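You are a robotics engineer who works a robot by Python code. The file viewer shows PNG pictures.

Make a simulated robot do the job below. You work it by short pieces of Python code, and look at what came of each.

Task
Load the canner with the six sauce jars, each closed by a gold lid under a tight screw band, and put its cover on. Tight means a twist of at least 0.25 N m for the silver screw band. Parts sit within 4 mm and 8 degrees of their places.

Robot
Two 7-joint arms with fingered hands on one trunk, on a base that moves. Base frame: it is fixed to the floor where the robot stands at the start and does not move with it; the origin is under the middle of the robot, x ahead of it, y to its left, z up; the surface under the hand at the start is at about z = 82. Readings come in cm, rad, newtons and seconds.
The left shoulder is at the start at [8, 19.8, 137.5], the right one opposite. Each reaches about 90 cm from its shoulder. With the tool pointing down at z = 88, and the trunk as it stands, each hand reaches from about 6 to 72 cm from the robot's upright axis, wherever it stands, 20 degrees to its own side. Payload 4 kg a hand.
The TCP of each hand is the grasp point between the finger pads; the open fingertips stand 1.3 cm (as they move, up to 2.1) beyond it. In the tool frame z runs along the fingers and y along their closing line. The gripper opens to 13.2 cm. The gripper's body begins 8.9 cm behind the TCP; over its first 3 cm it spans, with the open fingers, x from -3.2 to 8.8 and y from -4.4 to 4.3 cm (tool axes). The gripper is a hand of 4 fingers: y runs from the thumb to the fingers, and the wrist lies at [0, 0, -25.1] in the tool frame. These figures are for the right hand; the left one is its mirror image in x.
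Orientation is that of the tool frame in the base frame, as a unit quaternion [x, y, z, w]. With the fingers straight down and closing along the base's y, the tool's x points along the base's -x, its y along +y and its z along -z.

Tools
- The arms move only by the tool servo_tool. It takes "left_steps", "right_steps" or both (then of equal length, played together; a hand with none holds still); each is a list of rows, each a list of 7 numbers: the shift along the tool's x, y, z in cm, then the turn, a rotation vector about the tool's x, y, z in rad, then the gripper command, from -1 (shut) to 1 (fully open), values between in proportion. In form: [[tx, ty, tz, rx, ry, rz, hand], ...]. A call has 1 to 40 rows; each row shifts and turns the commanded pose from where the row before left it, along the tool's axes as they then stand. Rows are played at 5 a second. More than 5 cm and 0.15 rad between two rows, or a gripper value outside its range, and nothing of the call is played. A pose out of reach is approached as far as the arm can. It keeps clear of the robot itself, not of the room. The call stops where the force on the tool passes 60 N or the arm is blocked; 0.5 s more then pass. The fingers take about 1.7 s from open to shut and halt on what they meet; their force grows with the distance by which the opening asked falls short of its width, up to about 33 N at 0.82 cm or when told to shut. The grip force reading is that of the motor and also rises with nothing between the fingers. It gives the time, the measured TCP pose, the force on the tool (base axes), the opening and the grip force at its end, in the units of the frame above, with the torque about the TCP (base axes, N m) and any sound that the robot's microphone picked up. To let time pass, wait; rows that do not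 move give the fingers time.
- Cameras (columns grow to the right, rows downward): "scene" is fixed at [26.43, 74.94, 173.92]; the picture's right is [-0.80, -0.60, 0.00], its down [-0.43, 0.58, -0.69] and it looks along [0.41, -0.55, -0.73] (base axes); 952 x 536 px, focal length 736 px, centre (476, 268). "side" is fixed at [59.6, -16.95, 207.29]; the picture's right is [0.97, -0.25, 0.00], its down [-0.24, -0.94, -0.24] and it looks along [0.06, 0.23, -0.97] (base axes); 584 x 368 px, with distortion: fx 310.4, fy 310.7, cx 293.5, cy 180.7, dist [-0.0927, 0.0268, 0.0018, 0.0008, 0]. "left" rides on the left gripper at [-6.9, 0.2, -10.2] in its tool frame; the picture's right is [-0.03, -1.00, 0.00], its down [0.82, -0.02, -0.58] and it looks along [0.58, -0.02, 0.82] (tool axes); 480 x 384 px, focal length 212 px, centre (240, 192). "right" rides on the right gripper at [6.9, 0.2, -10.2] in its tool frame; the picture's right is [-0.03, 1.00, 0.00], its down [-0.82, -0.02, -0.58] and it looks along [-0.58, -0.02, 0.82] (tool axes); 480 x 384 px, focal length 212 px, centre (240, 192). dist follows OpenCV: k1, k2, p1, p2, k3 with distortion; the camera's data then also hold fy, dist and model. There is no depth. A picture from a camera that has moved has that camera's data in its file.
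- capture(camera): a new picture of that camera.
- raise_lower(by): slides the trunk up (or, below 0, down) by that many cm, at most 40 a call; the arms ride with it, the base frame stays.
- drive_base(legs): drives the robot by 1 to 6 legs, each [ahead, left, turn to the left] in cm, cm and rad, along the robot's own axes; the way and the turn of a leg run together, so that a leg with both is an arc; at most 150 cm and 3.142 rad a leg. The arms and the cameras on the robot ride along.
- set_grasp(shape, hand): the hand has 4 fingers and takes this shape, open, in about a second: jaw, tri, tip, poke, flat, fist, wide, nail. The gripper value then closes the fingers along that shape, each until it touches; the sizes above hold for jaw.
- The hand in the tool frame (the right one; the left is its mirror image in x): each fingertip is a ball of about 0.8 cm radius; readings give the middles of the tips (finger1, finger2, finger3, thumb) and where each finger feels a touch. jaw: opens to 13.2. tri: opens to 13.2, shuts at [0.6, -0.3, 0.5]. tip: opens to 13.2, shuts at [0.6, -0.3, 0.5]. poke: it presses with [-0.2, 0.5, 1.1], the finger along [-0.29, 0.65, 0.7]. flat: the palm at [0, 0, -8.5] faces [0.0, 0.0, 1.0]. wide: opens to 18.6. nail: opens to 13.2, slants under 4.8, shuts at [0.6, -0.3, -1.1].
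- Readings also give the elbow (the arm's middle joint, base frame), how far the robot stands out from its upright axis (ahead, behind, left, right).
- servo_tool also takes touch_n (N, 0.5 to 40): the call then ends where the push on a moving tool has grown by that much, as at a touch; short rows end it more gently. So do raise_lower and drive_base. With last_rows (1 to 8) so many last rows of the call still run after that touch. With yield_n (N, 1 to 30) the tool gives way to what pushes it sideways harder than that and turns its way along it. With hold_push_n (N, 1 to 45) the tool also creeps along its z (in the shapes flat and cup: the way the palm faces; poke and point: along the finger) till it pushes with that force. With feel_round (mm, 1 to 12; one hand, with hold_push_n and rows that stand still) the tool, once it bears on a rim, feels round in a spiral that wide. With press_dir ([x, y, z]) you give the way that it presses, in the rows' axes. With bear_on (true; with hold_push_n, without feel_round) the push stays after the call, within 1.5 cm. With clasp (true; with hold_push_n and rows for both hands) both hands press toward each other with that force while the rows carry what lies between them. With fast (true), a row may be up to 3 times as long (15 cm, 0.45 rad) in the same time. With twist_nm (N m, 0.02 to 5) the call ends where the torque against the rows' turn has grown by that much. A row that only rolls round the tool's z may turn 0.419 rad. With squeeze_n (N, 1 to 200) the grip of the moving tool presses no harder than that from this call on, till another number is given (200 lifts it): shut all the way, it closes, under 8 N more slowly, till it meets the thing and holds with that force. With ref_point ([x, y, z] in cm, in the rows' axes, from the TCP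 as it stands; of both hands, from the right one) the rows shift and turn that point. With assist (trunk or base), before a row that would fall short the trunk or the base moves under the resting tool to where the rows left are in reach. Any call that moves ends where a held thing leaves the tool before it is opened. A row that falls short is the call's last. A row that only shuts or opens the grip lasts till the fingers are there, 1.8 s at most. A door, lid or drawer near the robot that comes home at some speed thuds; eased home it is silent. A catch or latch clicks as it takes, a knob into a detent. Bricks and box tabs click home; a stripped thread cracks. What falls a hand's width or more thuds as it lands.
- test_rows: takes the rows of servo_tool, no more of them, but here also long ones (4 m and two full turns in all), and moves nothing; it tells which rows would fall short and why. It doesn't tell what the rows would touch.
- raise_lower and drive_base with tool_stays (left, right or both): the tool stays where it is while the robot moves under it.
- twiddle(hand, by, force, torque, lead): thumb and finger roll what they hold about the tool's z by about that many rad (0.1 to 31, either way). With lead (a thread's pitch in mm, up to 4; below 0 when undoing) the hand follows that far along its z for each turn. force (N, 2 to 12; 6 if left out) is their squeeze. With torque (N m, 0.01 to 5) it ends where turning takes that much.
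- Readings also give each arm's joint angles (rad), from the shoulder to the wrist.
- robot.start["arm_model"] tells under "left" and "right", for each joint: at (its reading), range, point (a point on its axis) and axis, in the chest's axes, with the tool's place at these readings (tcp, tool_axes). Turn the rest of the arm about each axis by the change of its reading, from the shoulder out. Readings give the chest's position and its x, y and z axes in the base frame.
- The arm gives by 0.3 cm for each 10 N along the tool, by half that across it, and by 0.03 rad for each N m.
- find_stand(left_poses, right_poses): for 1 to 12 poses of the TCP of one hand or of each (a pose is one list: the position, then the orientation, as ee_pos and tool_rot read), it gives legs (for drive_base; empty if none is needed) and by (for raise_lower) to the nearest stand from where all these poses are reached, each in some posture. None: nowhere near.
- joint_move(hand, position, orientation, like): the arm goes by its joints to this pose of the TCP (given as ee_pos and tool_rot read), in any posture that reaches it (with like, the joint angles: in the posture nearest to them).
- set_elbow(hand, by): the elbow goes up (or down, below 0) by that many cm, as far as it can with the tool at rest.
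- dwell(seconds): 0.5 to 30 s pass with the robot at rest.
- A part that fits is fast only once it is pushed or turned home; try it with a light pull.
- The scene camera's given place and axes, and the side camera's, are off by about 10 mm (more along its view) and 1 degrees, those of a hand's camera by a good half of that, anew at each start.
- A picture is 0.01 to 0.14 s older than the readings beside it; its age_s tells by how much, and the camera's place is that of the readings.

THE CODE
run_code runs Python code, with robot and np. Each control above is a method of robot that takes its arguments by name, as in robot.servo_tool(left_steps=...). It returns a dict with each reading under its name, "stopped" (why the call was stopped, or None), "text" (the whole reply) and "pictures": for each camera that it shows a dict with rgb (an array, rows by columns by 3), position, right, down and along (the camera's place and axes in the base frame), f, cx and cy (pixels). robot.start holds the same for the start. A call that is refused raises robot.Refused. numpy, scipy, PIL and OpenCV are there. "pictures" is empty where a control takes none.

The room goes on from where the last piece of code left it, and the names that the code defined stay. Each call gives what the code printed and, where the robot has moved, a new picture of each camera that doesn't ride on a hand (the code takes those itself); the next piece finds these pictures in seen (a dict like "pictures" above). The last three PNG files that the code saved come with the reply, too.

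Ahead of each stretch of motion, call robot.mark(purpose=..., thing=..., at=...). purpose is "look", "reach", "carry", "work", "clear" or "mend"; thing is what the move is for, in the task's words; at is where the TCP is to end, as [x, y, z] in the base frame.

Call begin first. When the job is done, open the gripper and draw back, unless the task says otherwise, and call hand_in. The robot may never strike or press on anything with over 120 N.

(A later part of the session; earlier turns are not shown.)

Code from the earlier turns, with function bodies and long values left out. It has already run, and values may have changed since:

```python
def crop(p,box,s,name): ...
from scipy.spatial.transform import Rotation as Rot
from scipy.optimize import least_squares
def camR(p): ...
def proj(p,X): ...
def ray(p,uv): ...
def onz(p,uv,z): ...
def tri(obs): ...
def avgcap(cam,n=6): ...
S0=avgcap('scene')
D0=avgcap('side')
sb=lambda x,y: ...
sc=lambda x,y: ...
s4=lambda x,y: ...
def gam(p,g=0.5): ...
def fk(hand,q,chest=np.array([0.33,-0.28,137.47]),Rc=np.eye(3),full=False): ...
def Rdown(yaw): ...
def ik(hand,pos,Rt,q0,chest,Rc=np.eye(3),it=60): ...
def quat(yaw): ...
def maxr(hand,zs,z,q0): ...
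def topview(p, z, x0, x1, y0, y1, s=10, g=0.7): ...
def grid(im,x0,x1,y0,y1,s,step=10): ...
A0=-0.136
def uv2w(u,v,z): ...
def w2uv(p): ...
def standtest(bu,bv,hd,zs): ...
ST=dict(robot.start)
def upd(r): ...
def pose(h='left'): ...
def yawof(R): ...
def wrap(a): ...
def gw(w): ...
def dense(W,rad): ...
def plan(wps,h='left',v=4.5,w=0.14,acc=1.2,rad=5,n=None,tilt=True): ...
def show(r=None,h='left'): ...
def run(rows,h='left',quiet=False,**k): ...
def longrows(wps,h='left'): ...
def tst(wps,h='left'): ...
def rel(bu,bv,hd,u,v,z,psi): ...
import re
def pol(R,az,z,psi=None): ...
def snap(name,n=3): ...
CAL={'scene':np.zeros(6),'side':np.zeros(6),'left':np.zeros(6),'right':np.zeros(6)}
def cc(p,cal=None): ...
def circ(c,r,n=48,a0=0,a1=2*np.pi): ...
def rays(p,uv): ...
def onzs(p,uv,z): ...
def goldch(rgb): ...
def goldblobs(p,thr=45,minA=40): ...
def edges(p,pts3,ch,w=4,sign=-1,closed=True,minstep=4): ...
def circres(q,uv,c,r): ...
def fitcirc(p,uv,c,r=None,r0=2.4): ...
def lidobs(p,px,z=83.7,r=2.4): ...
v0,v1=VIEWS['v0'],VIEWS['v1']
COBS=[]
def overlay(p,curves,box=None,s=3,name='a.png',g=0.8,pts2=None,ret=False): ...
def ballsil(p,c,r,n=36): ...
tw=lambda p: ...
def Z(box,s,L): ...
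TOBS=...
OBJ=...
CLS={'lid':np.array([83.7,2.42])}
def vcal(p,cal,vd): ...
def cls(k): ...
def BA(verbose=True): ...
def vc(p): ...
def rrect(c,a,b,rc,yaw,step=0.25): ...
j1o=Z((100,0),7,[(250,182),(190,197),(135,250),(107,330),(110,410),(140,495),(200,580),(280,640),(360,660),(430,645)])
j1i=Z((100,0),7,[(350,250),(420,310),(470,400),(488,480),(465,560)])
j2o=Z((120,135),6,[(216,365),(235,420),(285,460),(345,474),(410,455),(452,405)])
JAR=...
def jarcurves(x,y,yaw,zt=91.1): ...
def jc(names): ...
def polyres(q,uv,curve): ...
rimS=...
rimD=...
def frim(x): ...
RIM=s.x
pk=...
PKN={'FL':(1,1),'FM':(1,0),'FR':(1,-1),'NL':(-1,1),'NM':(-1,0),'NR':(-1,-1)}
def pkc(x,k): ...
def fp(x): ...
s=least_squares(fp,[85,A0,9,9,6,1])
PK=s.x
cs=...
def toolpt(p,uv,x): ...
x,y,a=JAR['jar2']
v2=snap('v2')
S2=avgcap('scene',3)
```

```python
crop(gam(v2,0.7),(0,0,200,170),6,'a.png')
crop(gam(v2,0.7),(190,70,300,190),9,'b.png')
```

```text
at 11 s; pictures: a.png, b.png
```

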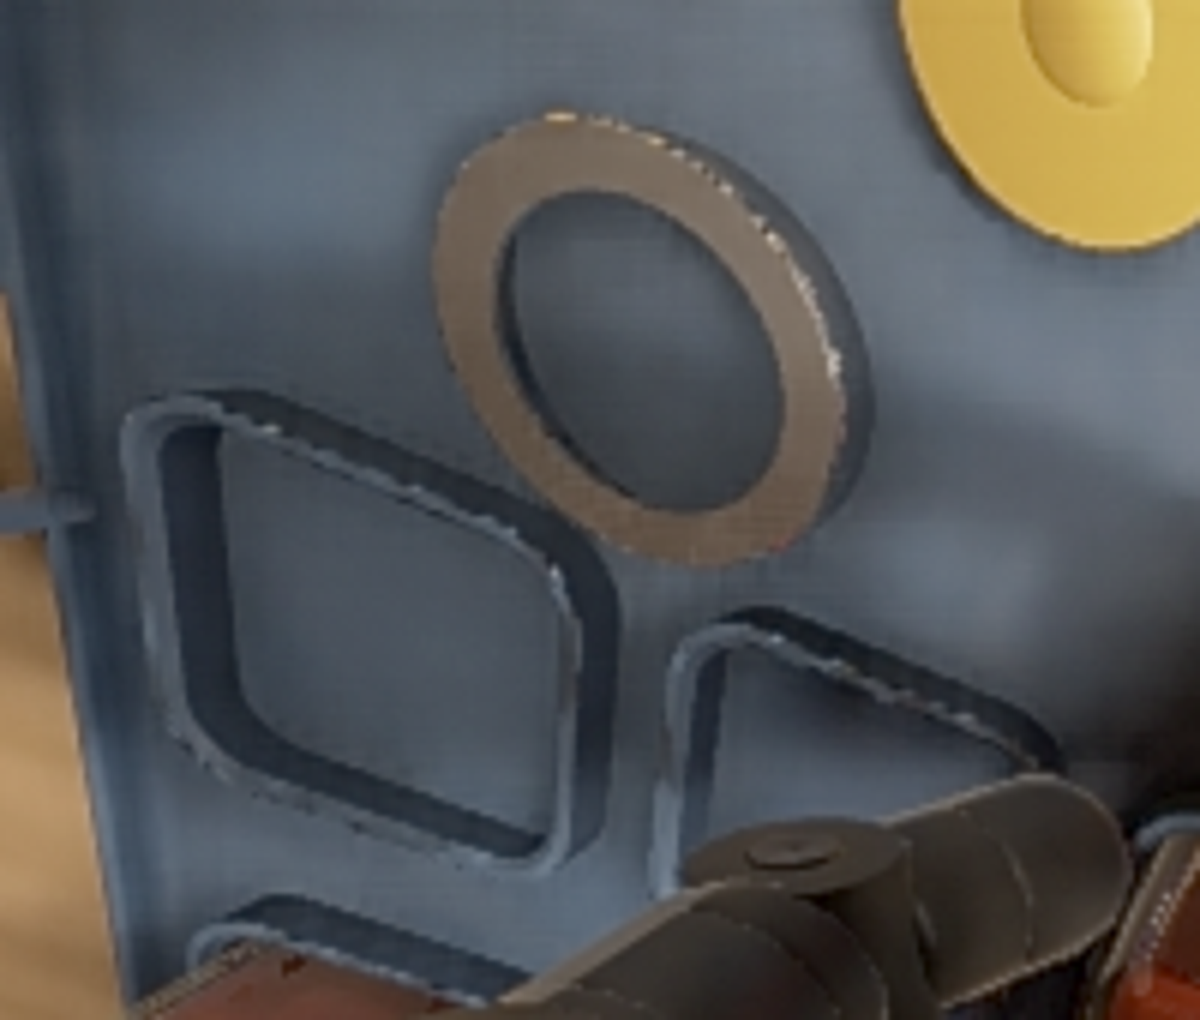

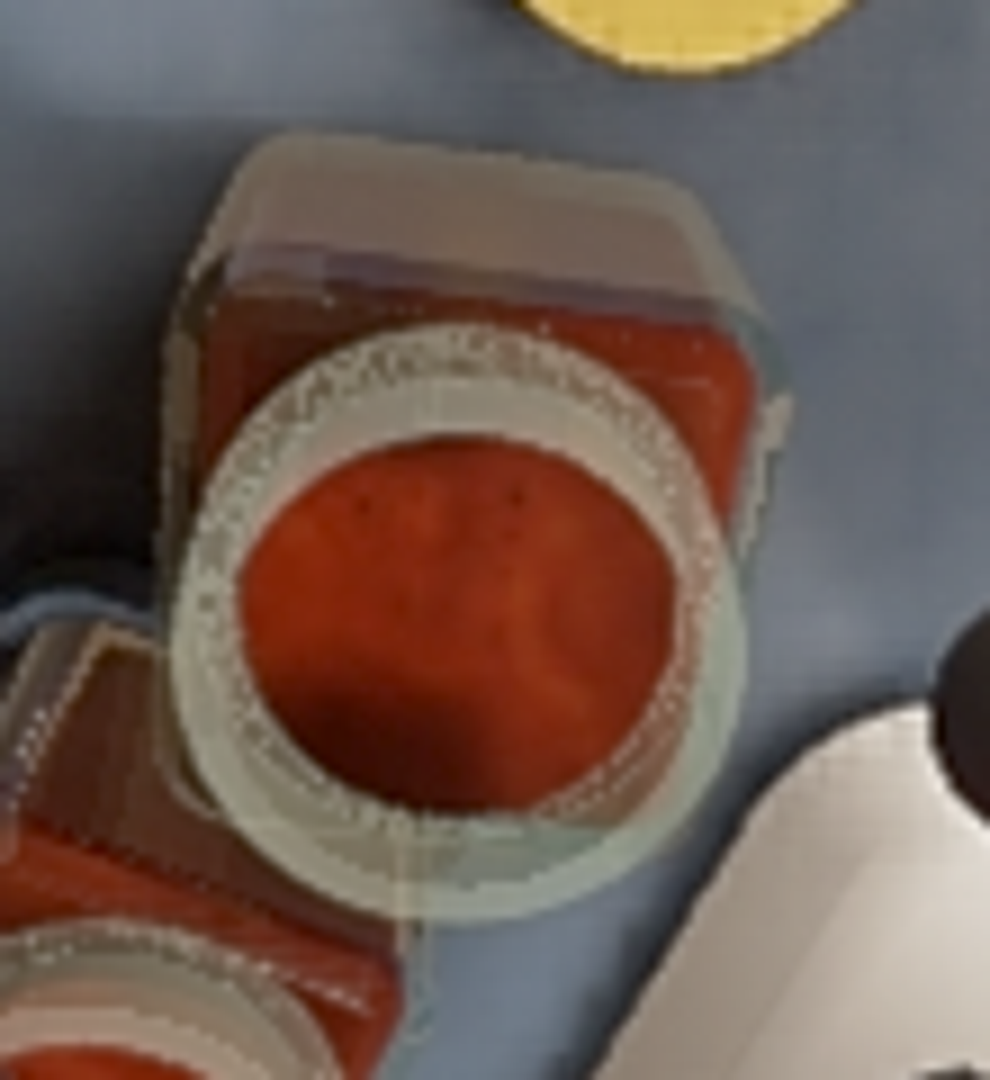

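```python
b=(190,70)
j2o2=Z(b,9,[(170,660),(200,765),(270,852),(370,908),(470,922),(580,897),(680,820),(738,715),(745,640)])
j2i2=Z(b,9,[(270,527),(340,468),(450,434),(540,448),(620,500),(665,560)])
j2b2=Z(b,9,[(300,132),(400,138),(500,150),(600,166),(670,178)])
j2s2=Z(b,9,[(160,400),(157,500),(155,600),(158,730),(790,420),(765,520)])
j2n2=Z(b,9,[(240,440),(330,360),(450,324),(560,345),(660,420)])
j1b1=Z((100,0),8,[(690,215),(730,340),(770,470),(795,560)]); j1s1=Z((100,0),8,[(330,192),(400,165),(470,137),(450,765),(560,730),(690,688)])
j2b1=Z((140,135),6,[(320,88),(370,140),(420,192),(270,80),(220,112),(170,152)])
def fj(x):
    x1,y1,a1,x2,y2,a2,zt,ro,ri,W,zs,zb=x; q1,q2=vc(v1),vc(v2)
    return np.r_[circres(q1,j1o,np.array([x1,y1,zt]),ro),circres(q1,j1i,np.array([x1,y1,zt]),ri),circres(q1,j2o,np.array([x2,y2,zt]),ro),
      circres(q2,j2o2,np.array([x2,y2,zt]),ro),circres(q2,j2i2,np.array([x2,y2,zt]),ri),circres(q2,j2n2,np.array([x2,y2,zs]),ro),
      polyres(q2,j2b2,rrect([x2,y2,zb],W,W,0.7,a2)),polyres(q2,j2s2,rrect([x2,y2,zs],W,W,0.7,a2)),
      polyres(q1,j1b1,rrect([x1,y1,zb],W,W,0.7,a1)),polyres(q1,j1s1,rrect([x1,y1,zs],W,W,0.7,a1)),polyres(q1,j2b1,rrect([x2,y2,zb],W,W,0.7,a2))]
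s=least_squares(fj,[55.2,-11.25,-0.2,68.2,-17.9,0.17,91.1,2.45,2.07,5.35,88.9,82.8],loss='soft_l1',f_scale=0.5); print(np.round(s.x,3).tolist(),np.std(s.fun)); JF=s.x
# tray pockets
p6=Z((0,0),6,[(135,430),(195,403),(300,443),(420,492),(520,545),(570,620),(572,720),(565,830),(515,872),(400,843),(260,793),(185,740),(155,610)])
p5=Z((0,0),6,[(660,860),(668,760),(682,665),(740,632),(850,677),(950,716),(1010,750)])
p6b=Z((0,0),6,[(222,480),(232,620),(260,715),(380,778),(500,830)]); p6o=Z((0,0),6,[(300,398),(420,450),(540,508),(618,640),(610,780)])
bS=(515,95)
p6S=Z(bS,6,[(606,378),(650,340),(715,299),(780,330),(848,378),(800,415),(740,450),(670,420)]); p5S=Z(bS,6,[(520,435),(565,405),(630,435),(699,482)])
def ft(x):
    cx,cy,zt,a,W,pit,zb,wi,wo=x; c6=np.array([cx,cy,zt]); c5=c6+pit*np.array([-np.sin(a),np.cos(a),0]); q2=vc(v2)
    return np.r_[polyres(q2,p6,rrect(c6,W,W,1.25,a)),polyres(q2,p5,rrect(c5,W,W,1.25,a)),polyres(cc(S0),p6S,rrect(c6,W,W,1.25,a)),polyres(cc(S0),p5S,rrect(c5,W,W,1.25,a)),
       polyres(q2,p6b,rrect([cx,cy,zb],wi,wi,1.0,a)),polyres(q2,p6o,rrect([cx,cy,zb],wo,wo,1.4,a)),(zb-JF[-1])*5,(wo-W-0.25)*5]
s=least_squares(ft,[72.4,-35.3,84,A0,6.3,7.8,82.8,5.9,6.6],loss='soft_l1',f_scale=0.5); print(np.round(s.x,3).tolist(),np.std(s.fun)); TP=s.x
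# band F
bo=Z((0,0),6,[(470,165),(434,270),(455,375),(520,480),(610,548),(700,566),(790,545)]); bi=Z((0,0),6,[(530,210),(600,190),(690,225),(760,310),(786,410),(755,490),(700,510),(620,498),(540,420),(498,300)])
bb=Z((0,0),6,[(760,188),(830,280),(872,390),(855,480)])
boS=Z(bS,6,[(728,515),(755,475),(820,453),(880,475),(908,520)]); bbS=Z(bS,6,[(745,570),(810,598),(880,578)])
def fb(x):
    c=np.array([x[0],x[1],x[2]]); cb=np.array([x[0],x[1],JF[-1]]); q2=vc(v2)
    return np.r_[circres(q2,bo,c,x[3]),circres(q2,bi,c,x[4]),circres(q2,bb,cb,x[3]),circres(cc(S0),boS,c,x[3]),circres(cc(S0),bbS,cb,x[3])]
s=least_squares(fb,[66.5,-30.8,84,2.9,2]); print(s.x,np.std(s.fun))
```

```text
[55.165, -11.3, -0.237, 68.127, -17.943, 0.177, 90.99, 2.442, 1.98, 5.412, 89.454, 82.73] 0.3499997732350564
[72.61, -35.927, 83.55, -0.151, 6.49, 8.137, 82.614, 5.461, 6.988] 0.7436553661157295
[ 66.58 -30.88  83.83   2.87   2.06] 0.5257027837626583
at 11 s; pictures: none, as the robot has not moved
```

```python
JW,JH,JS=5.4,8.26,6.7; ZT=91.0
def jarcurves(x,y,yaw,zt=None):
    zt=ZT if zt is None else zt
    return [circ([x,y,zt],2.44,40),rrect([x,y,zt-JH+JS],JW,JW,0.7,yaw,0.4),rrect([x,y,zt-JH],JW,JW,0.7,yaw,0.4)]
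JAR['jar1']=list(JF[:3]); JAR['jar2']=list(JF[3:6])
def ft2(x):
    cx,cy,zt,a,W,pit=x; c6=np.array([cx,cy,zt]); c5=c6+pit*np.array([-np.sin(a),np.cos(a),0]); q2=vc(v2)
    return np.r_[polyres(q2,p6,rrect(c6,W,W,1.25,a)),polyres(q2,p5,rrect(c5,W,W,1.25,a)),polyres(cc(S0),p6S,rrect(c6,W,W,1.25,a)),polyres(cc(S0),p5S,rrect(c5,W,W,1.25,a))]
s=least_squares(ft2,[72.4,-35.3,84,A0,6.3,7.8],loss='soft_l1',f_scale=0.5); print(np.round(s.x,3).tolist(),s.fun); TP=s.x
def tpc(j,i=0): 
    a=TP[3]; return np.array(TP[:3])+TP[5]*j*np.array([-np.sin(a),np.cos(a),0])+9.45*i*np.array([np.cos(a),np.sin(a),0])
cs=[np.vstack([rrect(tpc(j,i),TP[4],TP[4],1.25,TP[3],0.4) for j in range(3) for i in range(2)]),np.vstack([rrect([*tpc(j)[:2],82.73],5.9,5.9,1.0,TP[3],0.4) for j in range(2)])]
overlay(v2,cs,(0,50,260,260),4.5,'a.png'); overlay(S0,cs,(515,95,690,230),6,'b.png')
print([tpc(j) for j in range(3)])
```

```text
[72.679, -36.049, 83.402, -0.149, 6.511, 8.19] [-0.28 -0.09 -0.25 -0.44  0.67  0.57 -0.42 -0.33  0.36 -0.92 -0.95 -0.41  0.27  0.25 -0.17  0.22 -0.01  0.32 -0.12  0.79  0.29  2.18  0.77  0.84 -0.12  0.22
 -0.24 -0.27  2.55  0.13 -0.28 -0.7 ]
[array([ 72.68, -36.05,  83.4 ]), array([ 73.9 , -27.95,  83.4 ]), array([ 75.11, -19.85,  83.4 ])]
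at 11 s; pictures: a.png, b.png
```

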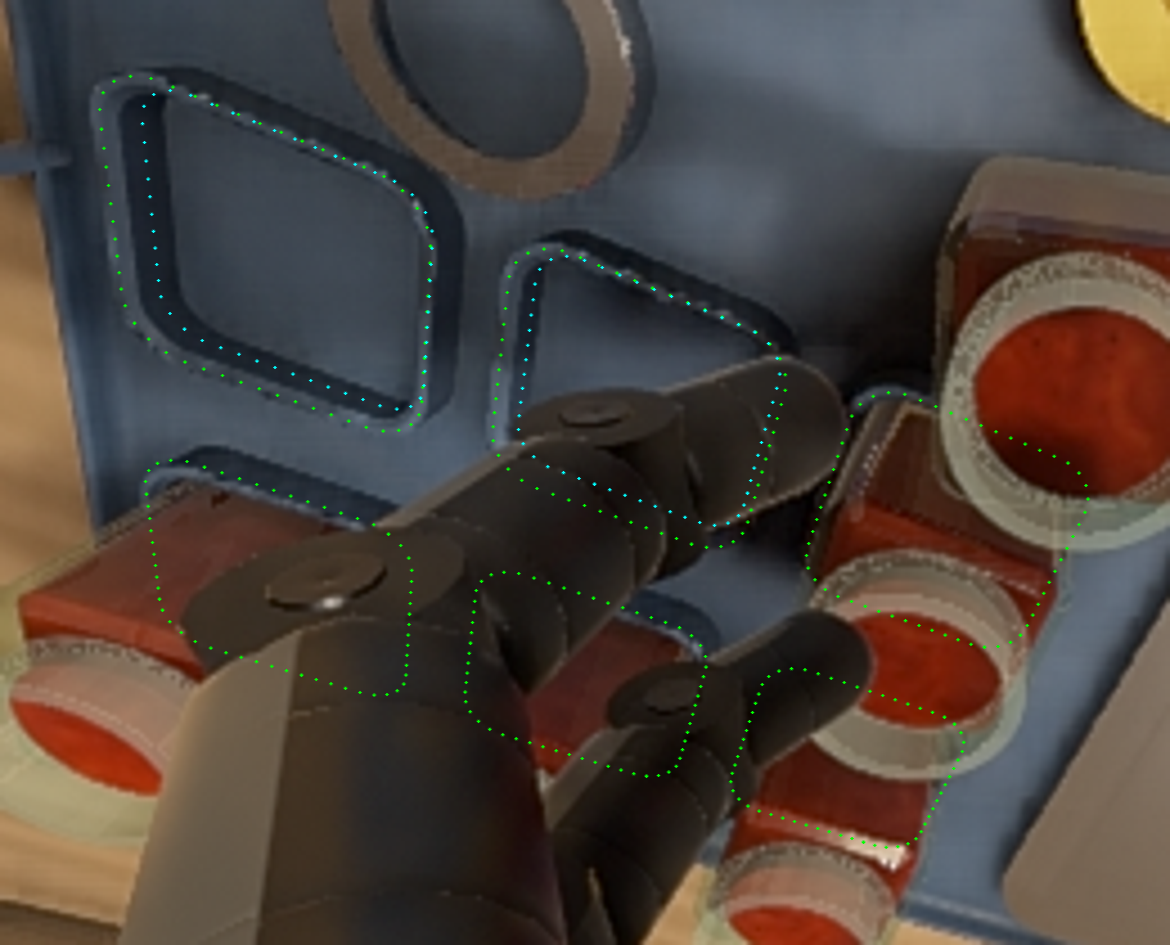

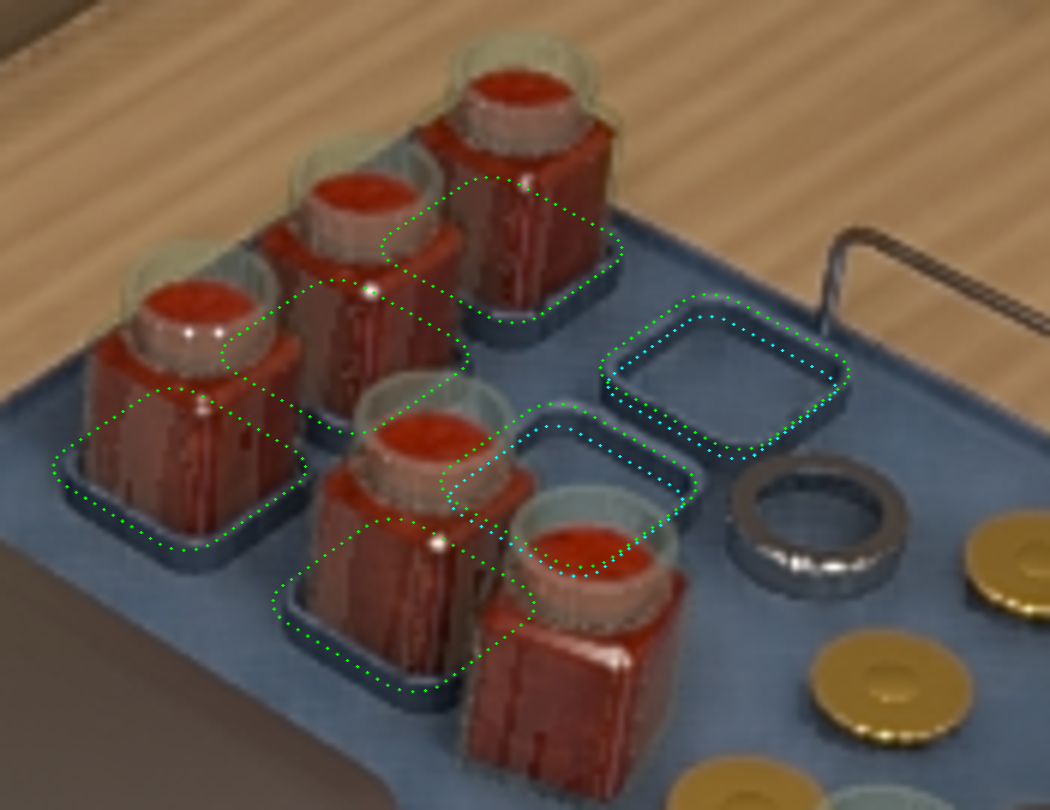

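```python
PAR={'c_'+k:CAL[k].copy() for k in CAL}
PAR.update({k:OBJ[k].copy() for k in OBJ})
PAR.update(lid=CLS['lid'].copy(),jar1=np.array(JAR['jar1']),jar2=np.array(JAR['jar2']),jard=np.array([91.0,2.44,2.0,5.4,89.45]),floor=np.array([82.7]),
  tp=np.array([72.5,-35.6,83.8,-0.14,6.3,7.9,9.45]),tpi=np.array([5.8]),bandF=np.array([66.58,-30.88]),band=np.array([83.9,2.87,2.06]),
  rim=RIM.copy(),pk=PK[[0,2,3,4,5]].copy(),tipr=np.array([0.8]))
for k in ('jar3','jar4','jar5','jar6'): PAR[k]=np.array(JAR[k][:2])
OBS=[]  # (view, deps, fn(P,q)->pixel residuals, sigma, tag)
def addc(p,uv,deps,fn,sig=0.4,tag=''):
    uv=np.array(uv,float); OBS.append((p,deps,lambda P,q:circres(q,uv,*fn(P)),sig*np.sqrt(max(1,len(uv)/5)),tag))
def addp(p,uv,deps,fn,sig=0.5,tag=''):
    uv=np.array(uv,float); OBS.append((p,deps,lambda P,q:polyres(q,uv,fn(P)),sig*np.sqrt(max(1,len(uv)/8)),tag))
def addlid(p,k,uv): addc(p,uv,[k,'lid'],lambda P:(np.r_[P[k],P['lid'][0]],P['lid'][1]),0.3,k)
def addjo(p,k,uv): addc(p,uv,[k,'jard'],lambda P:(np.r_[P[k][:2],P['jard'][0]],P['jard'][1]),0.4,k+'o')
def addbo(p,k,uv,i=1): addc(p,uv,[k,'band'],lambda P:(np.r_[P[k],P['band'][0]],P['band'][i]),0.4,k+str(i))
for p,k,uv in COBS: addlid(p,k,uv[::2])
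addjo(v1,'jar1',j1o); addjo(v1,'jar2',j2o); addjo(v2,'jar2',j2o2)
addjo(v1,'jar3',Z((120,135),6,[(337,600),(360,645),(410,674),(460,680),(510,663),(540,620)]))
addjo(v1,'jar4',Z((120,135),6,[(503,825),(525,860),(580,880),(630,873),(665,845)]))
for k,L in {'jar1':[(803,850),(830,805),(890,785),(950,803),(982,850)],'jar2':[(510,540),(535,502),(590,484),(648,500),(679,540)],'jar3':[(355,425),(378,388),(432,370),(490,386),(516,423)],
  'jar4':[(122,290),(148,255),(200,240),(252,255),(279,292)],'jar5':[(290,182),(315,147),(366,134),(420,150),(443,185)],'jar6':[(448,75),(470,44),(520,30),(572,45),(597,78)]}.items(): addjo(S0,k,Z(bS,6,L))
for p,k,uv in ((v1,'jar1',j1b1),(v1,'jar2',j2b1),(v2,'jar2',j2b2)): addp(p,uv,[k,'jard','floor'],lambda P,k=k:rrect([*P[k][:2],P['floor'][0]],P['jard'][3],P['jard'][3],0.7,P[k][2]),0.5,k+'b')
for p,k,uv in ((v1,'jar1',j1s1),(v2,'jar2',j2s2)): addp(p,uv,[k,'jard'],lambda P,k=k:rrect([*P[k][:2],P['jard'][4]],P['jard'][3],P['jard'][3],0.7,P[k][2]),0.5,k+'s')
addc(v2,j2n2,['jar2','jard'],lambda P:(np.r_[P['jar2'][:2],P['jard'][4]],P['jard'][1]),0.5,'neck')
addbo(v2,'bandF',bo); addbo(v2,'bandF',bi,2); addbo(S0,'bandF',boS)
for p,uv in ((v2,bb),(S0,bbS)): addc(p,uv,['bandF','band','floor'],lambda P:(np.r_[P['bandF'],P['floor'][0]],P['band'][1]),0.6,'bandbot')
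def tpc(j,i=0,P=None):
    t=(P or PAR)['tp']; a=t[3]; return t[:3]+t[5]*j*np.array([-np.sin(a),np.cos(a),0])+t[6]*i*np.array([np.cos(a),np.sin(a),0])
def addtp(p,uv,j,i): addp(p,uv,['tp'],lambda P:rrect(tpc(j,i,P),P['tp'][4],P['tp'][4],1.2,P['tp'][3]),0.6,'tp%d%d'%(j,i))
addtp(v2,p6,0,0); addtp(v2,p5,1,0); addtp(S0,p6S,0,0); addtp(S0,p5S,1,0)
addtp(v2,Z((0,0),6,[(195,960),(240,928),(330,948),(420,977)]),0,1)
addtp(S0,Z(bS,6,[(290,600),(320,635),(380,668),(420,684),(455,672)]),2,0); addtp(S0,Z(bS,6,[(68,468),(100,500),(160,535),(195,545),(260,510),(305,470)]),2,1); addtp(S0,Z(bS,6,[(470,305),(515,318),(570,290),(615,255)]),0,1)
addp(v2,p6b,['tp','tpi','floor'],lambda P:rrect([*tpc(0,0,P)[:2],P['floor'][0]],P['tpi'][0],P['tpi'][0],0.9,P['tp'][3]),0.8,'tpb')
addp(v2,p6o,['tp','floor'],lambda P:rrect([*tpc(0,0,P)[:2],P['floor'][0]],P['tp'][4]+0.25,P['tp'][4]+0.25,1.3,P['tp'][3]),0.8,'tpo')
def rimc(P): x=P['rim']; return rrect(x[:3],x[4],x[5],x[6],x[3])
def cpc(k,P=None):
    P=P or PAR; x=P['rim']; return pkc([x[0],x[1],P['pk'][0],x[3],P['pk'][1],P['pk'][2]],k)
def addpk(p,uv,k): addp(p,uv,['rim','pk'],lambda P:rrect(cpc(k,P),P['pk'][3],P['pk'][3],P['pk'][4],P['rim'][3]),0.5,'pk'+k)
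addp(S0,rimS,['rim'],rimc,0.5,'rimS'); addp(D0,rimD,['rim'],rimc,0.4,'rimD')
for k in pk: addpk(S0,Z((190,295),4,pk[k]),k)
def addtip(p,i,uv):
    c=tw(p)[i]
    def fn(P,q):
        d=rays(q,uv); d/=np.linalg.norm(d,axis=1)[:,None]; return np.linalg.norm(np.cross(d,c-q['position']),axis=1)-P['tipr'][0]
    OBS.append((p,['tipr'],fn,0.12,'tip'))
for p,i,uv in TOBS: addtip(p,i,uv)
addtip(v2,0,Z((0,110),5,[(870,95),(915,113),(943,165),(925,220)])); addtip(v2,1,Z((0,110),5,[(910,378),(950,393),(972,440),(955,485)]))
addtip(v2,3,Z((240,110),5,[(350,121),(300,137),(268,190),(280,235)])); addtip(v2,2,Z((240,110),5,[(280,395),(238,410),(214,450),(230,492)]))
def vkey(p): return 'v%d'%id(p) if p.get('cam','left')=='left' else None
def camP(p,P,tip=False):
    k=p.get('cam','left'); c=P['c_'+k]
    if not tip and vkey(p) in P: c=c+P[vkey(p)]
    return cc(p,{k:c})
def vc(p): return camP(p,PAR)
def BA(it=8,verbose=True):
    for o in OBS:
        if vkey(o[0]) and vkey(o[0]) not in PAR: PAR[vkey(o[0])]=np.zeros(6)
    keys=list(PAR); off={}; n=0
    for k in keys: PAR[k]=np.array(PAR[k],float); off[k]=n; n+=len(PAR[k])
    for _ in range(it):
        H=np.eye(n)*1e-3; g=np.zeros(n); rms=[]
        for k in keys:
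            sg=None; mu=0
            if k[:2]=='c_': sg=(1 if k[2] =='s' else 0.55)*np.array([0.8,0.8,1.3,0.012,0.012,0.012])
            elif re.match(r'v\d{5}',k): sg=np.array([0.05]*3+[0.002]*3)
            elif k=='tipr': sg=np.array([0.05]); mu=0.8
            if sg is not None:
                i=off[k]+np.arange(len(sg)); H[i,i]+=1/sg**2; g[i]+=(PAR[k]-mu)/sg**2
        for p,deps,fn,sig,tag in OBS:
            tip=tag=='tip'; dd=list(deps)+['c_'+p.get('cam','left')]+([vkey(p)] if vkey(p) and not tip else [])
            q=camP(p,PAR,tip); r0=fn(PAR,q); J=[]; idx=[]
            for k in dd:
                for j in range(len(PAR[k])):
                    P=dict(PAR); P[k]=PAR[k].copy(); P[k][j]+=1e-4
                    J.append((fn(P,q if k in deps else camP(p,P,tip))-r0)/1e-4); idx.append(off[k]+j)
            J=np.array(J).T; w=1/sig**2/np.sqrt(1+(r0/(0.15 if tip else 0.7))**2)
            H[np.ix_(idx,idx)]+=J.T@(J*w[:,None]); g[idx]+=J.T@(w*r0); rms.append((tag,np.sqrt(np.mean(r0**2))))
        dx=-np.linalg.solve(H,g)
        for k in keys: PAR[k]=PAR[k]+dx[off[k]:off[k]+len(PAR[k])]
        if abs(dx).max()<2e-3: break
    sd=np.sqrt(np.diag(np.linalg.inv(H)))
    for c in CAL: CAL[c]=PAR['c_'+c]
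    if verbose:
        for k in keys:
            if not re.match(r'v\d{5}',k) and (verbose is True or k in verbose): print(k,np.round(PAR[k],3).tolist(),'sd',np.round(sd[off[k]:off[k]+len(PAR[k])],2).tolist())
        print('bad',[(t,round(float(e),2)) for t,e in rms if e>0.6])
import time; t0=time.time(); BA(); print(time.time()-t0)
```

```text
c_scene [0.416, -0.983, -1.076, -0.001, -0.021, 0.01] sd [0.31, 0.25, 0.38, 0.0, 0.0, 0.0]
c_side [-0.14, 0.397, -1.149, 0.004, 0.001, 0.002] sd [0.67, 0.56, 0.36, 0.0, 0.01, 0.0]
c_left [-0.121, 0.503, 0.064, -0.004, 0.003, -0.008] sd [0.04, 0.05, 0.09, 0.0, 0.0, 0.0]
c_right [0.384, -0.385, 0.727, 0.004, 0.001, -0.002] sd [0.22, 0.24, 0.29, 0.01, 0.01, 0.0]
lidA [67.193, 15.079] sd [0.1, 0.09]
lidB [65.136, 6.482] sd [0.08, 0.07]
lidC [63.281, -9.106] sd [0.07, 0.05]
lidD [61.677, -17.345] sd [0.07, 0.06]
lidE [60.937, -24.916] sd [0.07, 0.07]
lidF [59.773, -32.734] sd [0.08, 0.09]
lid [83.953, 2.467] sd [0.11, 0.01]
jar1 [55.219, -11.331, -0.24] sd [0.07, 0.06, 0.01]
jar2 [68.189, -17.958, 0.175] sd [0.07, 0.06, 0.01]
jard [91.041, 2.424, 2.0, 5.425, 89.409] sd [0.11, 0.01, 31.62, 0.04, 0.16]
floor [82.821] sd [0.14]
tp [72.471, -35.625, 83.944, -0.151, 6.343, 7.979, 9.488] sd [0.1, 0.11, 0.14, 0.0, 0.04, 0.04, 0.06]
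tpi [5.641] sd [0.13]
bandF [66.612, -30.787] sd [0.08, 0.1]
band [84.028, 2.835, 2.04] sd [0.16, 0.03, 0.02]
rim [72.759, 44.828, 93.418, -0.144, 20.637, 28.483, 2.284] sd [0.17, 0.18, 0.18, 0.0, 0.12, 0.13, 0.16]
pk [85.434, 9.532, 8.997, 6.383, 1.307] sd [0.2, 0.06, 0.04, 0.04, 0.07]
tipr [0.782] sd [0.03]
jar3 [74.812, -19.869] sd [0.09, 0.08]
jar4 [84.075, -21.199] sd [0.12, 0.11]
jar5 [82.918, -29.062] sd [0.13, 0.13]
jar6 [81.855, -37.008] sd [0.14, 0.15]
bad [('jar1o', 0.61), ('bandF1', 0.65), ('bandbot', 0.75), ('tp00', 0.64), ('tp10', 0.91), ('tp01', 0.62), ('tpb', 0.76), ('tpo', 0.79), ('rimS', 0.63)]
3.3309342861175537
at 11 s; pictures: none, as the robot has not moved
```

```python
x,y,a=PAR['jar2']
r=run(plan([[x,y,90.95,np.pi+a,gw(5.8)]],v=2.0),touch_n=6)
if not r['stopped']:
    r=run([[0,0,0,0,0,0,-1]],squeeze_n=15)
    print(ST['left_fingertips']); print(r['text'])
    v3=snap('v3'); overlay(v3,jarcurves(*PAR['jar2'],PAR['jard'][0]),None,2.5,'a.png')
```

```text
t13.1 stop: None | pos [ 68.22 -17.83  90.87] yaw -2.963 z [0.6 0.5] F [0.4, -0.5, -0.2] T [0.01, -0.04, 0.03] w 5.84 gf 0.0 q [-0.25 -0.34  0.89  1.35  2.19  2.44  1.54] chest 137.86
   > left joints allow a turn about the tool's z of: [4.712, -1.571]
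t14.6 stop: None | pos [ 68.21 -17.84  90.85] yaw -2.963 z [0.6 0.5] F [0.7, 0.5, -0.9] T [0.02, -0.01, -0.01] w 3.12 gf 10.0 q [-0.25 -0.34  0.89  1.35  2.19  2.44  1.54] chest 137.86
   > left joints allow a turn about the tool's z of: [4.712, -1.571]
[[-1.78, 2.3, 0.49], [1.73, 2.38, 0.43], [1.8, -2.46, 0.52], [-1.93, -2.19, 0.48]]
time: 14.6
left_ee_pos: [68.21, -17.84, 90.85]
left_tool_rot: [0.996, 0.089, 0.003, -0.002]
left_force: [0.7, 0.5, -0.9]
left_mean force: [0.1, -0.08, 0.05]
left_wrist_torque: [0.02, -0.01, -0.01]
left_width: 3.12
left_grasp_force: 10.0
left_shape: jaw
left_fingertips: [[-1.78, 2.3, 0.49], [1.73, 2.38, 0.43], [1.8, -2.46, 0.52], [-1.93, -2.19, 0.48]]
left_touch: [[-1.54, 1.78, 0.46], [1.56, 1.87, 0.58], [1.44, -1.94, 0.54], [-1.58, -1.75, 0.47]]
left_joint angles: [-0.25, -0.339, 0.888, 1.353, 2.194, 2.443, 1.545]
left_elbow: [45.84, 2.36, 109.62]
right_ee_pos: [19.42, -45.04, 94.05]
right_tool_rot: [0.242, 0.97, 0.001, 0.0]
right_force: [0.7, -0.2, -0.1]
right_mean force: [-0.3, -0.19, 0.02]
right_wrist_torque: [0.0, 0.01, 0.03]
right_width: 13.2
right_grasp_force: 0.1
right_shape: jaw
right_fingertips: [[1.81, 7.43, 0.52], [-1.84, 7.44, 0.45], [-1.81, -7.44, 0.46], [1.85, -7.38, 0.47]]
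right_joint angles: [1.278, -0.927, 0.77, 2.133, 2.072, 2.606, -0.775]
right_elbow: [24.94, -16.01, 110.49]
left joints allow a turn about the tool's z of: [4.712, -1.571]
trunk travel left (down, up): [-78.8, 5.2]
robot x, y, heading: [24.62, -6.85, -0.495]
stands out: [49.3, 27.5, 28.0, 44.3]
chest position: [24.88, -7.3, 137.86]
chest axes: [[0.8825, -0.4704, -0.001], [0.4704, 0.8825, 0.0001], [0.0008, -0.0006, 1.0]]
at 15 s; pictures: scene, side, a.png
```

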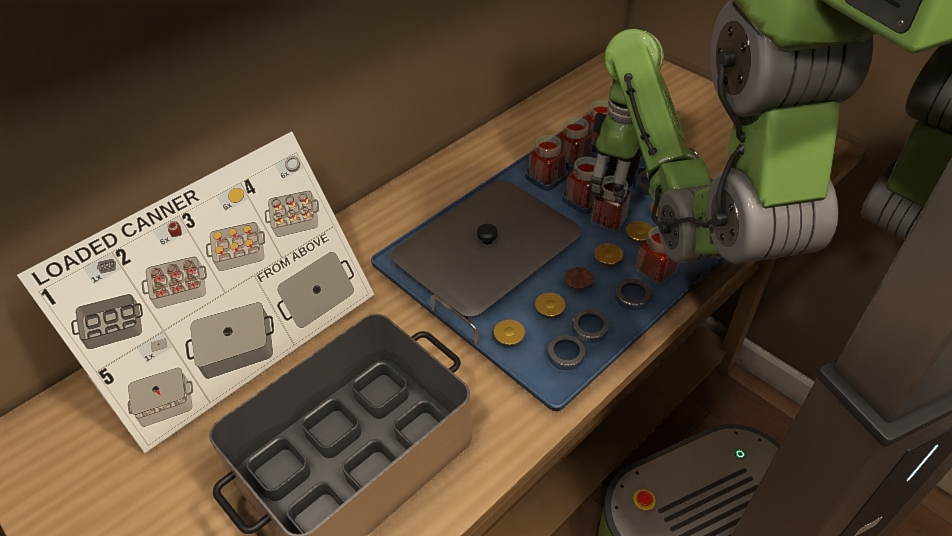

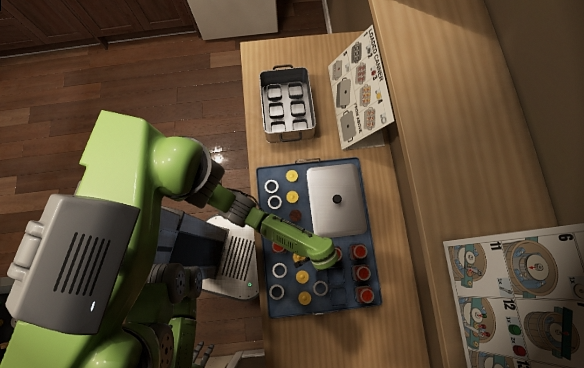

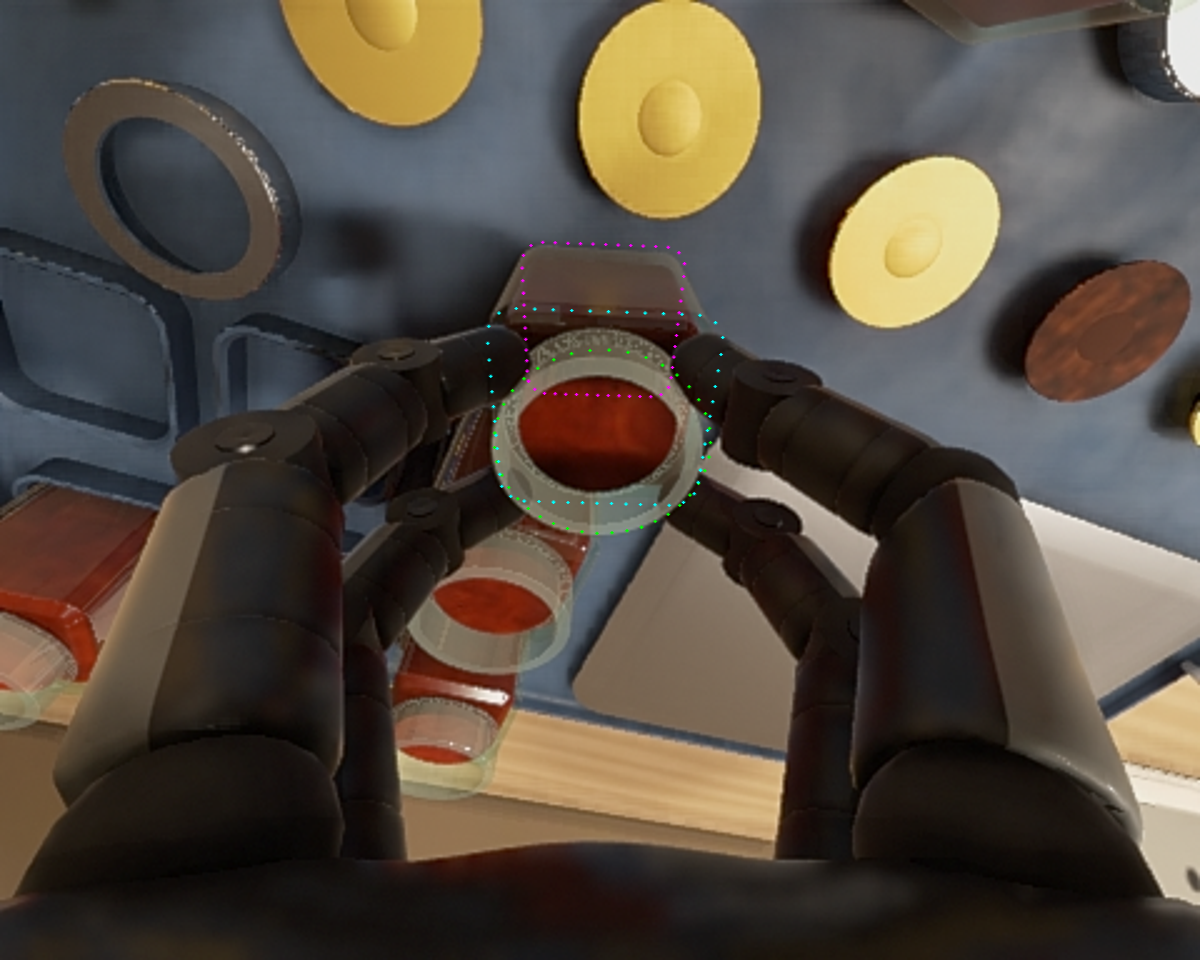

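```python
def tipcentre():
    t=np.array(ST['left_fingertips']); s=least_squares(lambda x:np.linalg.norm(t[:,:2]-x[:2],axis=1)-x[2],[0,0,3]); return s.x
print(tipcentre())
for k,px in {'lidD':(268,44),'lidC':(366,97),'lidE':(153,8)}.items():
    uv,c,r_,e=lidobs(v3,px,PAR['lid'][0]); addlid(v3,k,uv[::2]); print(k,len(uv),c,r_,e)
T=tpc(1); a=PAR['tp'][3]
robot.mark(purpose='carry',thing='sauce jar into a tray pocket that keeps it from turning',at=[float(T[0]),float(T[1]),90.85])
p,_=pose()
w=[[p[0]-0.2,p[1],93.3,np.pi+0.17,-1],[*uv2w(70.0,-17.5,93.3),np.pi+a,-1],[T[0],T[1],93.0,np.pi+a,-1]]
r=run(plan(w,v=2.5,acc=0.7,rad=[1.2,3]))
print(tipcentre(),ST['left_fingertips'])
v4=snap('v4'); p,R=pose()
def heldjar(dx=0,dy=0,dz=-0.19,dyaw=0):
    p,R=pose(); return [c@(R@np.diag([-1,1,-1])@Rot.from_euler('z',dyaw).as_matrix()).T+p+R@[dx,dy,dz] for c in jarcurves(0,0,0,0)]
overlay(v4,heldjar()+[rrect(tpc(j,i),6.34,6.34,1.2,a,0.4) for j,i in((1,0),(0,0),(2,0))],(60,20,420,300),3.4,'a.png')
```

```text
[ 0.07 -0.04  2.96]
lidD 42 [ 61.86 -17.45  83.95] 2.4331266739853246 0.08903363336188114
lidC 48 [63.47 -9.25 83.95] 2.454245126942253 0.12283276079057455
lidE 24 [ 61.12 -24.96  83.95] 2.4432145745241542 0.06560351583843525
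t17.3 stop: None | pos [ 73.7  -27.97  92.89] yaw 2.991 z [ 0.2 -0.6] F [0.1, 0.4, -3.2] T [-0.02, -0.01, -0.01] w 3.13 gf 14.9 q [-0.32  0.1   0.78  0.98  2.27  2.34  1.36] chest 138.11
   > left joints allow a turn about the tool's z of: [4.538, -1.745]
[ 0.   -0.05  2.89] [[-1.88, 2.16, 0.46], [1.76, 2.24, 0.6], [1.85, -2.28, 0.48], [-1.93, -2.19, 0.48]]
at 17 s; pictures: scene, side, a.png
```

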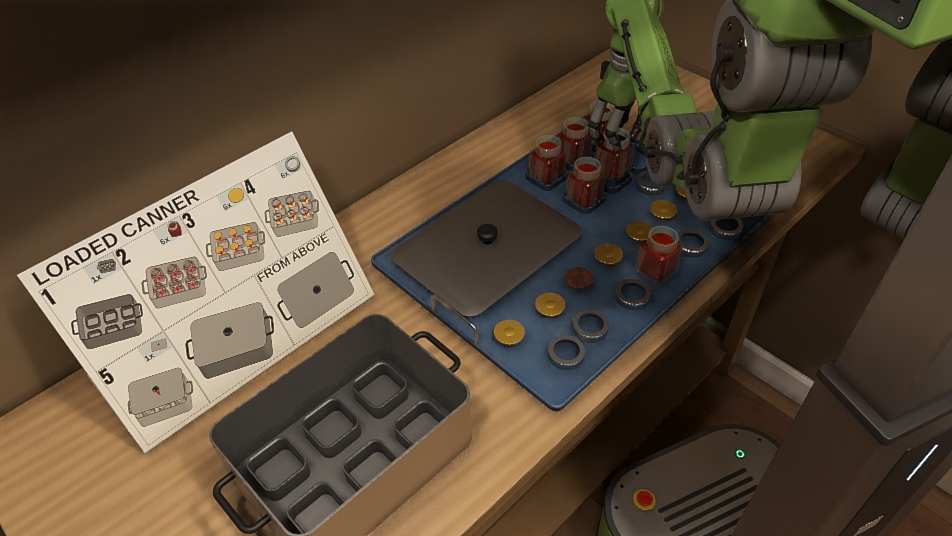

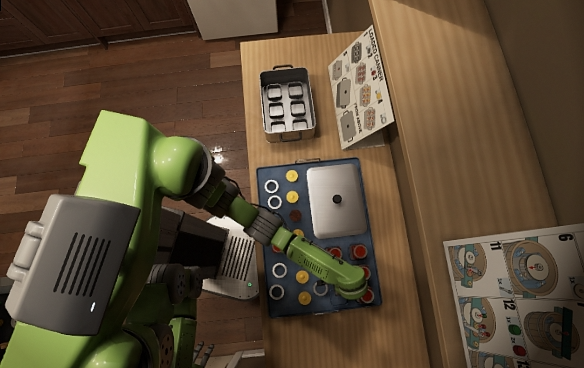

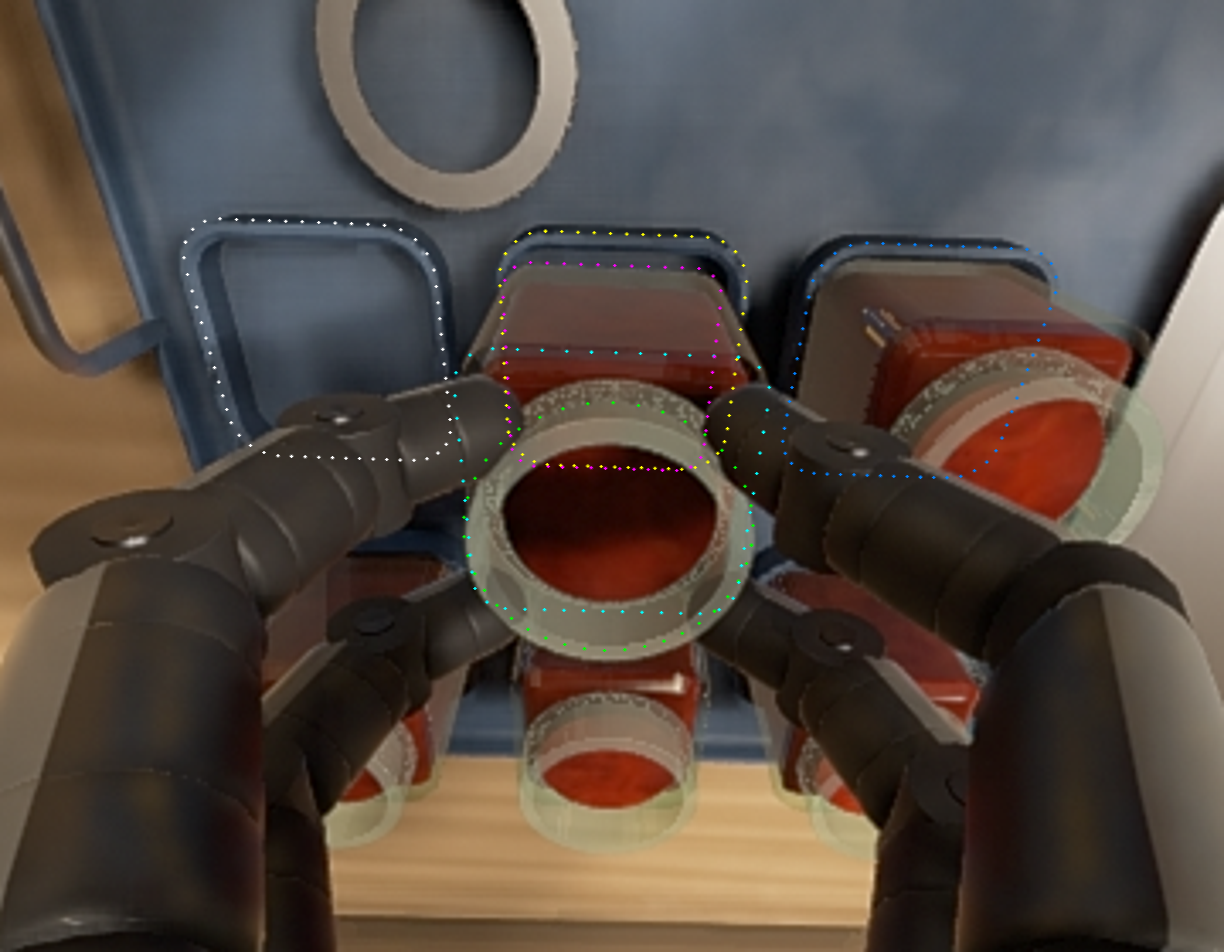

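```python
r=run(plan([[T[0],T[1],92.3,np.pi+a,-1],[T[0],T[1],90.5,np.pi+a,-1]],v=0.6,rad=0.3),touch_n=4)
print(tipcentre(),ST['left_fingertips'])
v5=snap('v5')
overlay(v5,heldjar()+[rrect(tpc(j,i),6.34,6.34,1.2,a,0.4) for j,i in((1,0),(0,0),(2,0))],(60,20,420,300),3.4,'a.png')
```

```text
t19.2 stop: stopped in row 5 (left hand): the force on the tool changed by as much as was asked; the commanded pose now lies on the row's line, as far along as the tool got | pos [ 73.51 -27.77  90.83] yaw 2.985 z [-0.6  0. ] F [0.6, -0.9, -2.8] T [-0.04, -0.01, 0.02] w 3.14 gf 15.5 q [-0.32  0.11  0.71  0.98  2.32  2.27  1.41] chest 138.11
   > left joints allow a turn about the tool's z of: [4.538, -1.745]
   > stopped in row 5 (left hand): the force on the tool changed by as much as was asked; the commanded pose now lies on the row's line, as far along as the tool got
[-0.02 -0.07  2.91] [[-1.88, 2.16, 0.46], [1.76, 2.24, 0.6], [1.85, -2.28, 0.48], [-2.05, -2.16, 0.41]]
at 19 s; pictures: scene, side, a.png
```

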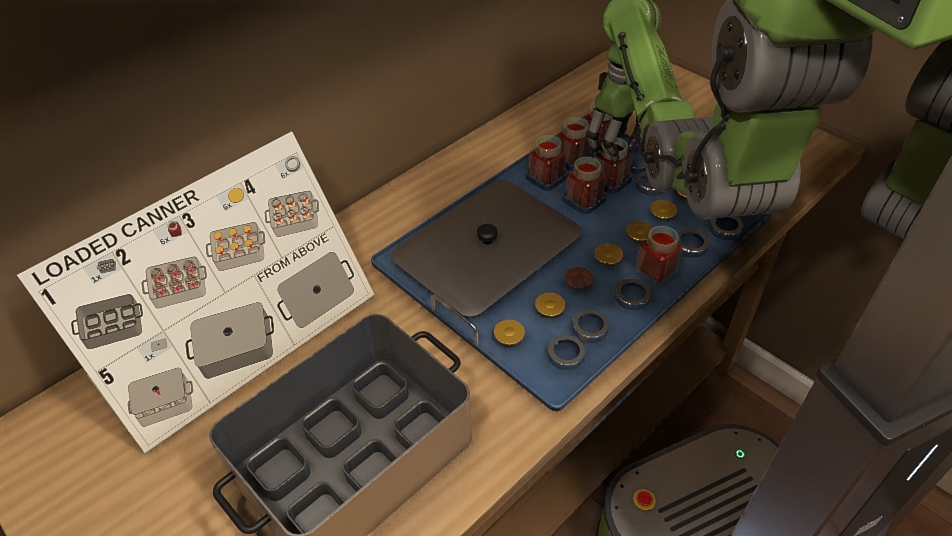

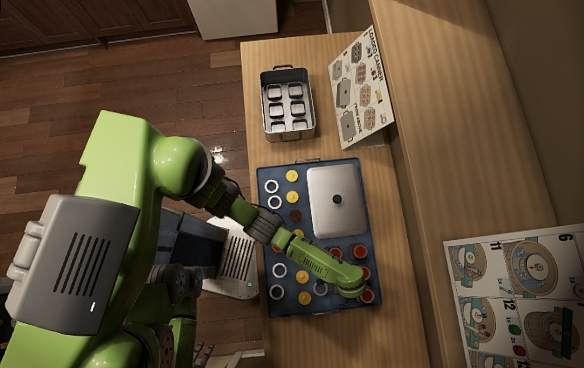

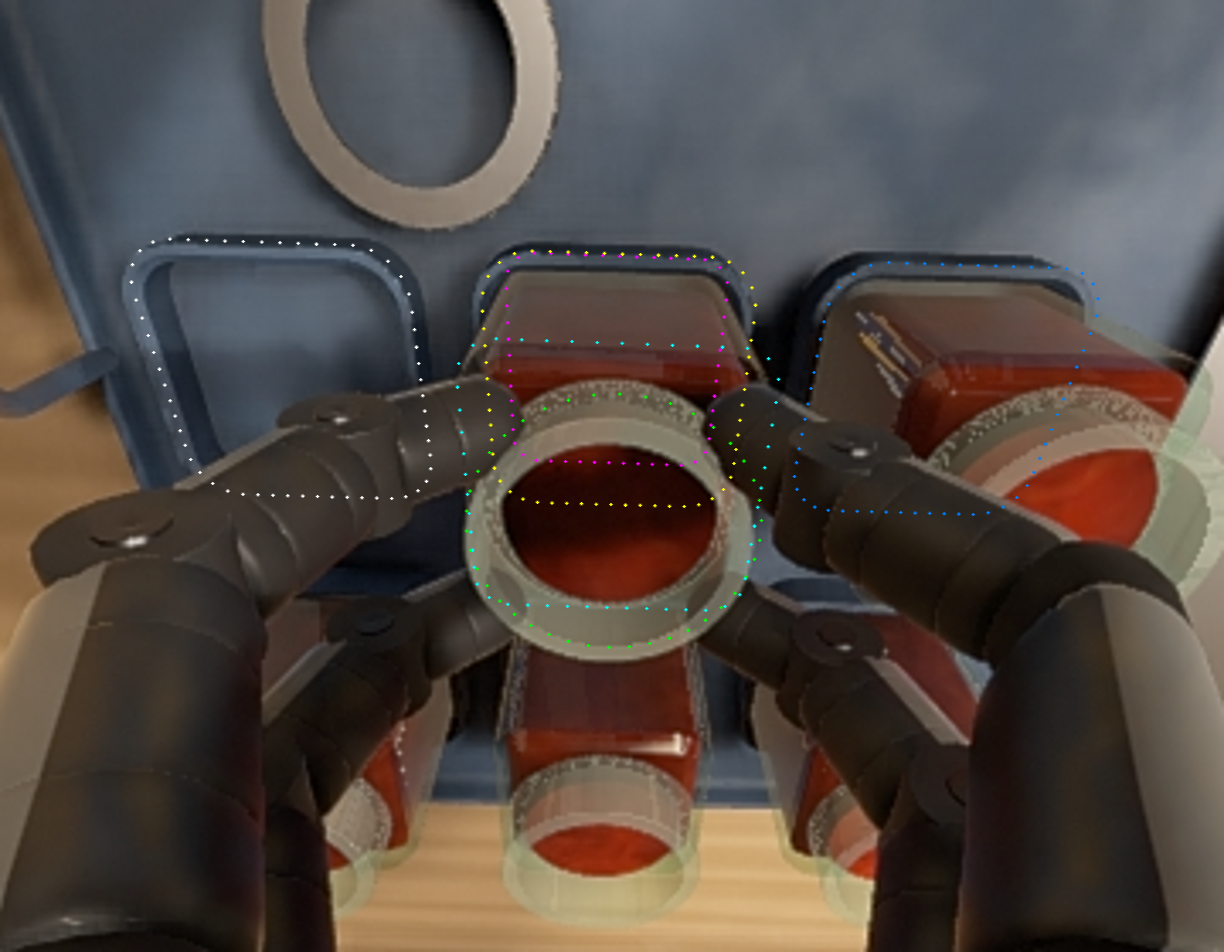

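```python
vs=[v0,v1,v2,v3,v4,v5]
def ortho(R): u,_,vt=np.linalg.svd(R); return u@vt
MR=ortho(np.mean([camR(p)@p['Rt'] for p in vs],0)); MT=np.mean([p['Rt'].T@(p['position']-p['tcp']) for p in vs],0)
print(np.round(MR,4).tolist(),MT)
for p in vs:
    Rc=ortho(camR(p).T@MR); pc=p['position']-Rc@MT
    print('reading',p['tcp'],np.round(p['Rt'][:2,2]*100,2),'%.4f'%yawof(p['Rt']),'| camera',pc,np.round(Rc[:2,2]*100,2),'%.4f'%yawof(Rc))
for i in range(3):
    r=robot.capture(camera='left'); print(r['pictures']['left']['position'],np.round(r['pictures']['left']['along'],4).tolist(),r.get('left_ee_pos'),r.get('time'))
```

```text
[[-0.0258, -0.9997, 0.0], [0.8159, -0.0211, -0.5779], [0.5777, -0.0149, 0.8161]] [ -6.92   0.11 -10.17]
reading [ 34.07  18.59 101.46] [-0.2  0.2] 3.1276 | camera [ 34.08  18.6  101.45] [-0.18  0.04] 3.1286
reading [ 63.3   -6.46 101.54] [ 0. -0.] 2.6361 | camera [ 63.3   -6.38 101.56] [0.15 0.02] 2.6365
reading [ 68.36 -17.99  95.96] [-0.45  0.35] -2.8991 | camera [ 68.25 -18.01  95.85] [-0.21  0.45] -2.8980
reading [ 68.21 -17.84  90.85] [0.56 0.45] -2.9634 | camera [ 68.2  -18.    90.79] [0.26 0.34] -2.9654
reading [ 73.7  -27.97  92.89] [ 0.15 -0.61] 2.9914 | camera [ 73.7  -27.89  93.05] [-0.11 -0.42] 2.9899
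reading [ 73.51 -27.77  90.83] [-0.6   0.05] 2.9854 | camera [ 73.7  -27.81  90.84] [-0.41 -0.04] 2.9865
[ 66.88 -26.84 101.03] [0.5697, -0.0749, -0.8184] None None
[ 66.88 -26.84 101.03] [0.5697, -0.0749, -0.8184] None None
[ 66.88 -26.84 101.03] [0.5697, -0.0749, -0.8184] None None
at 19 s; pictures: none, as the robot has not moved
```

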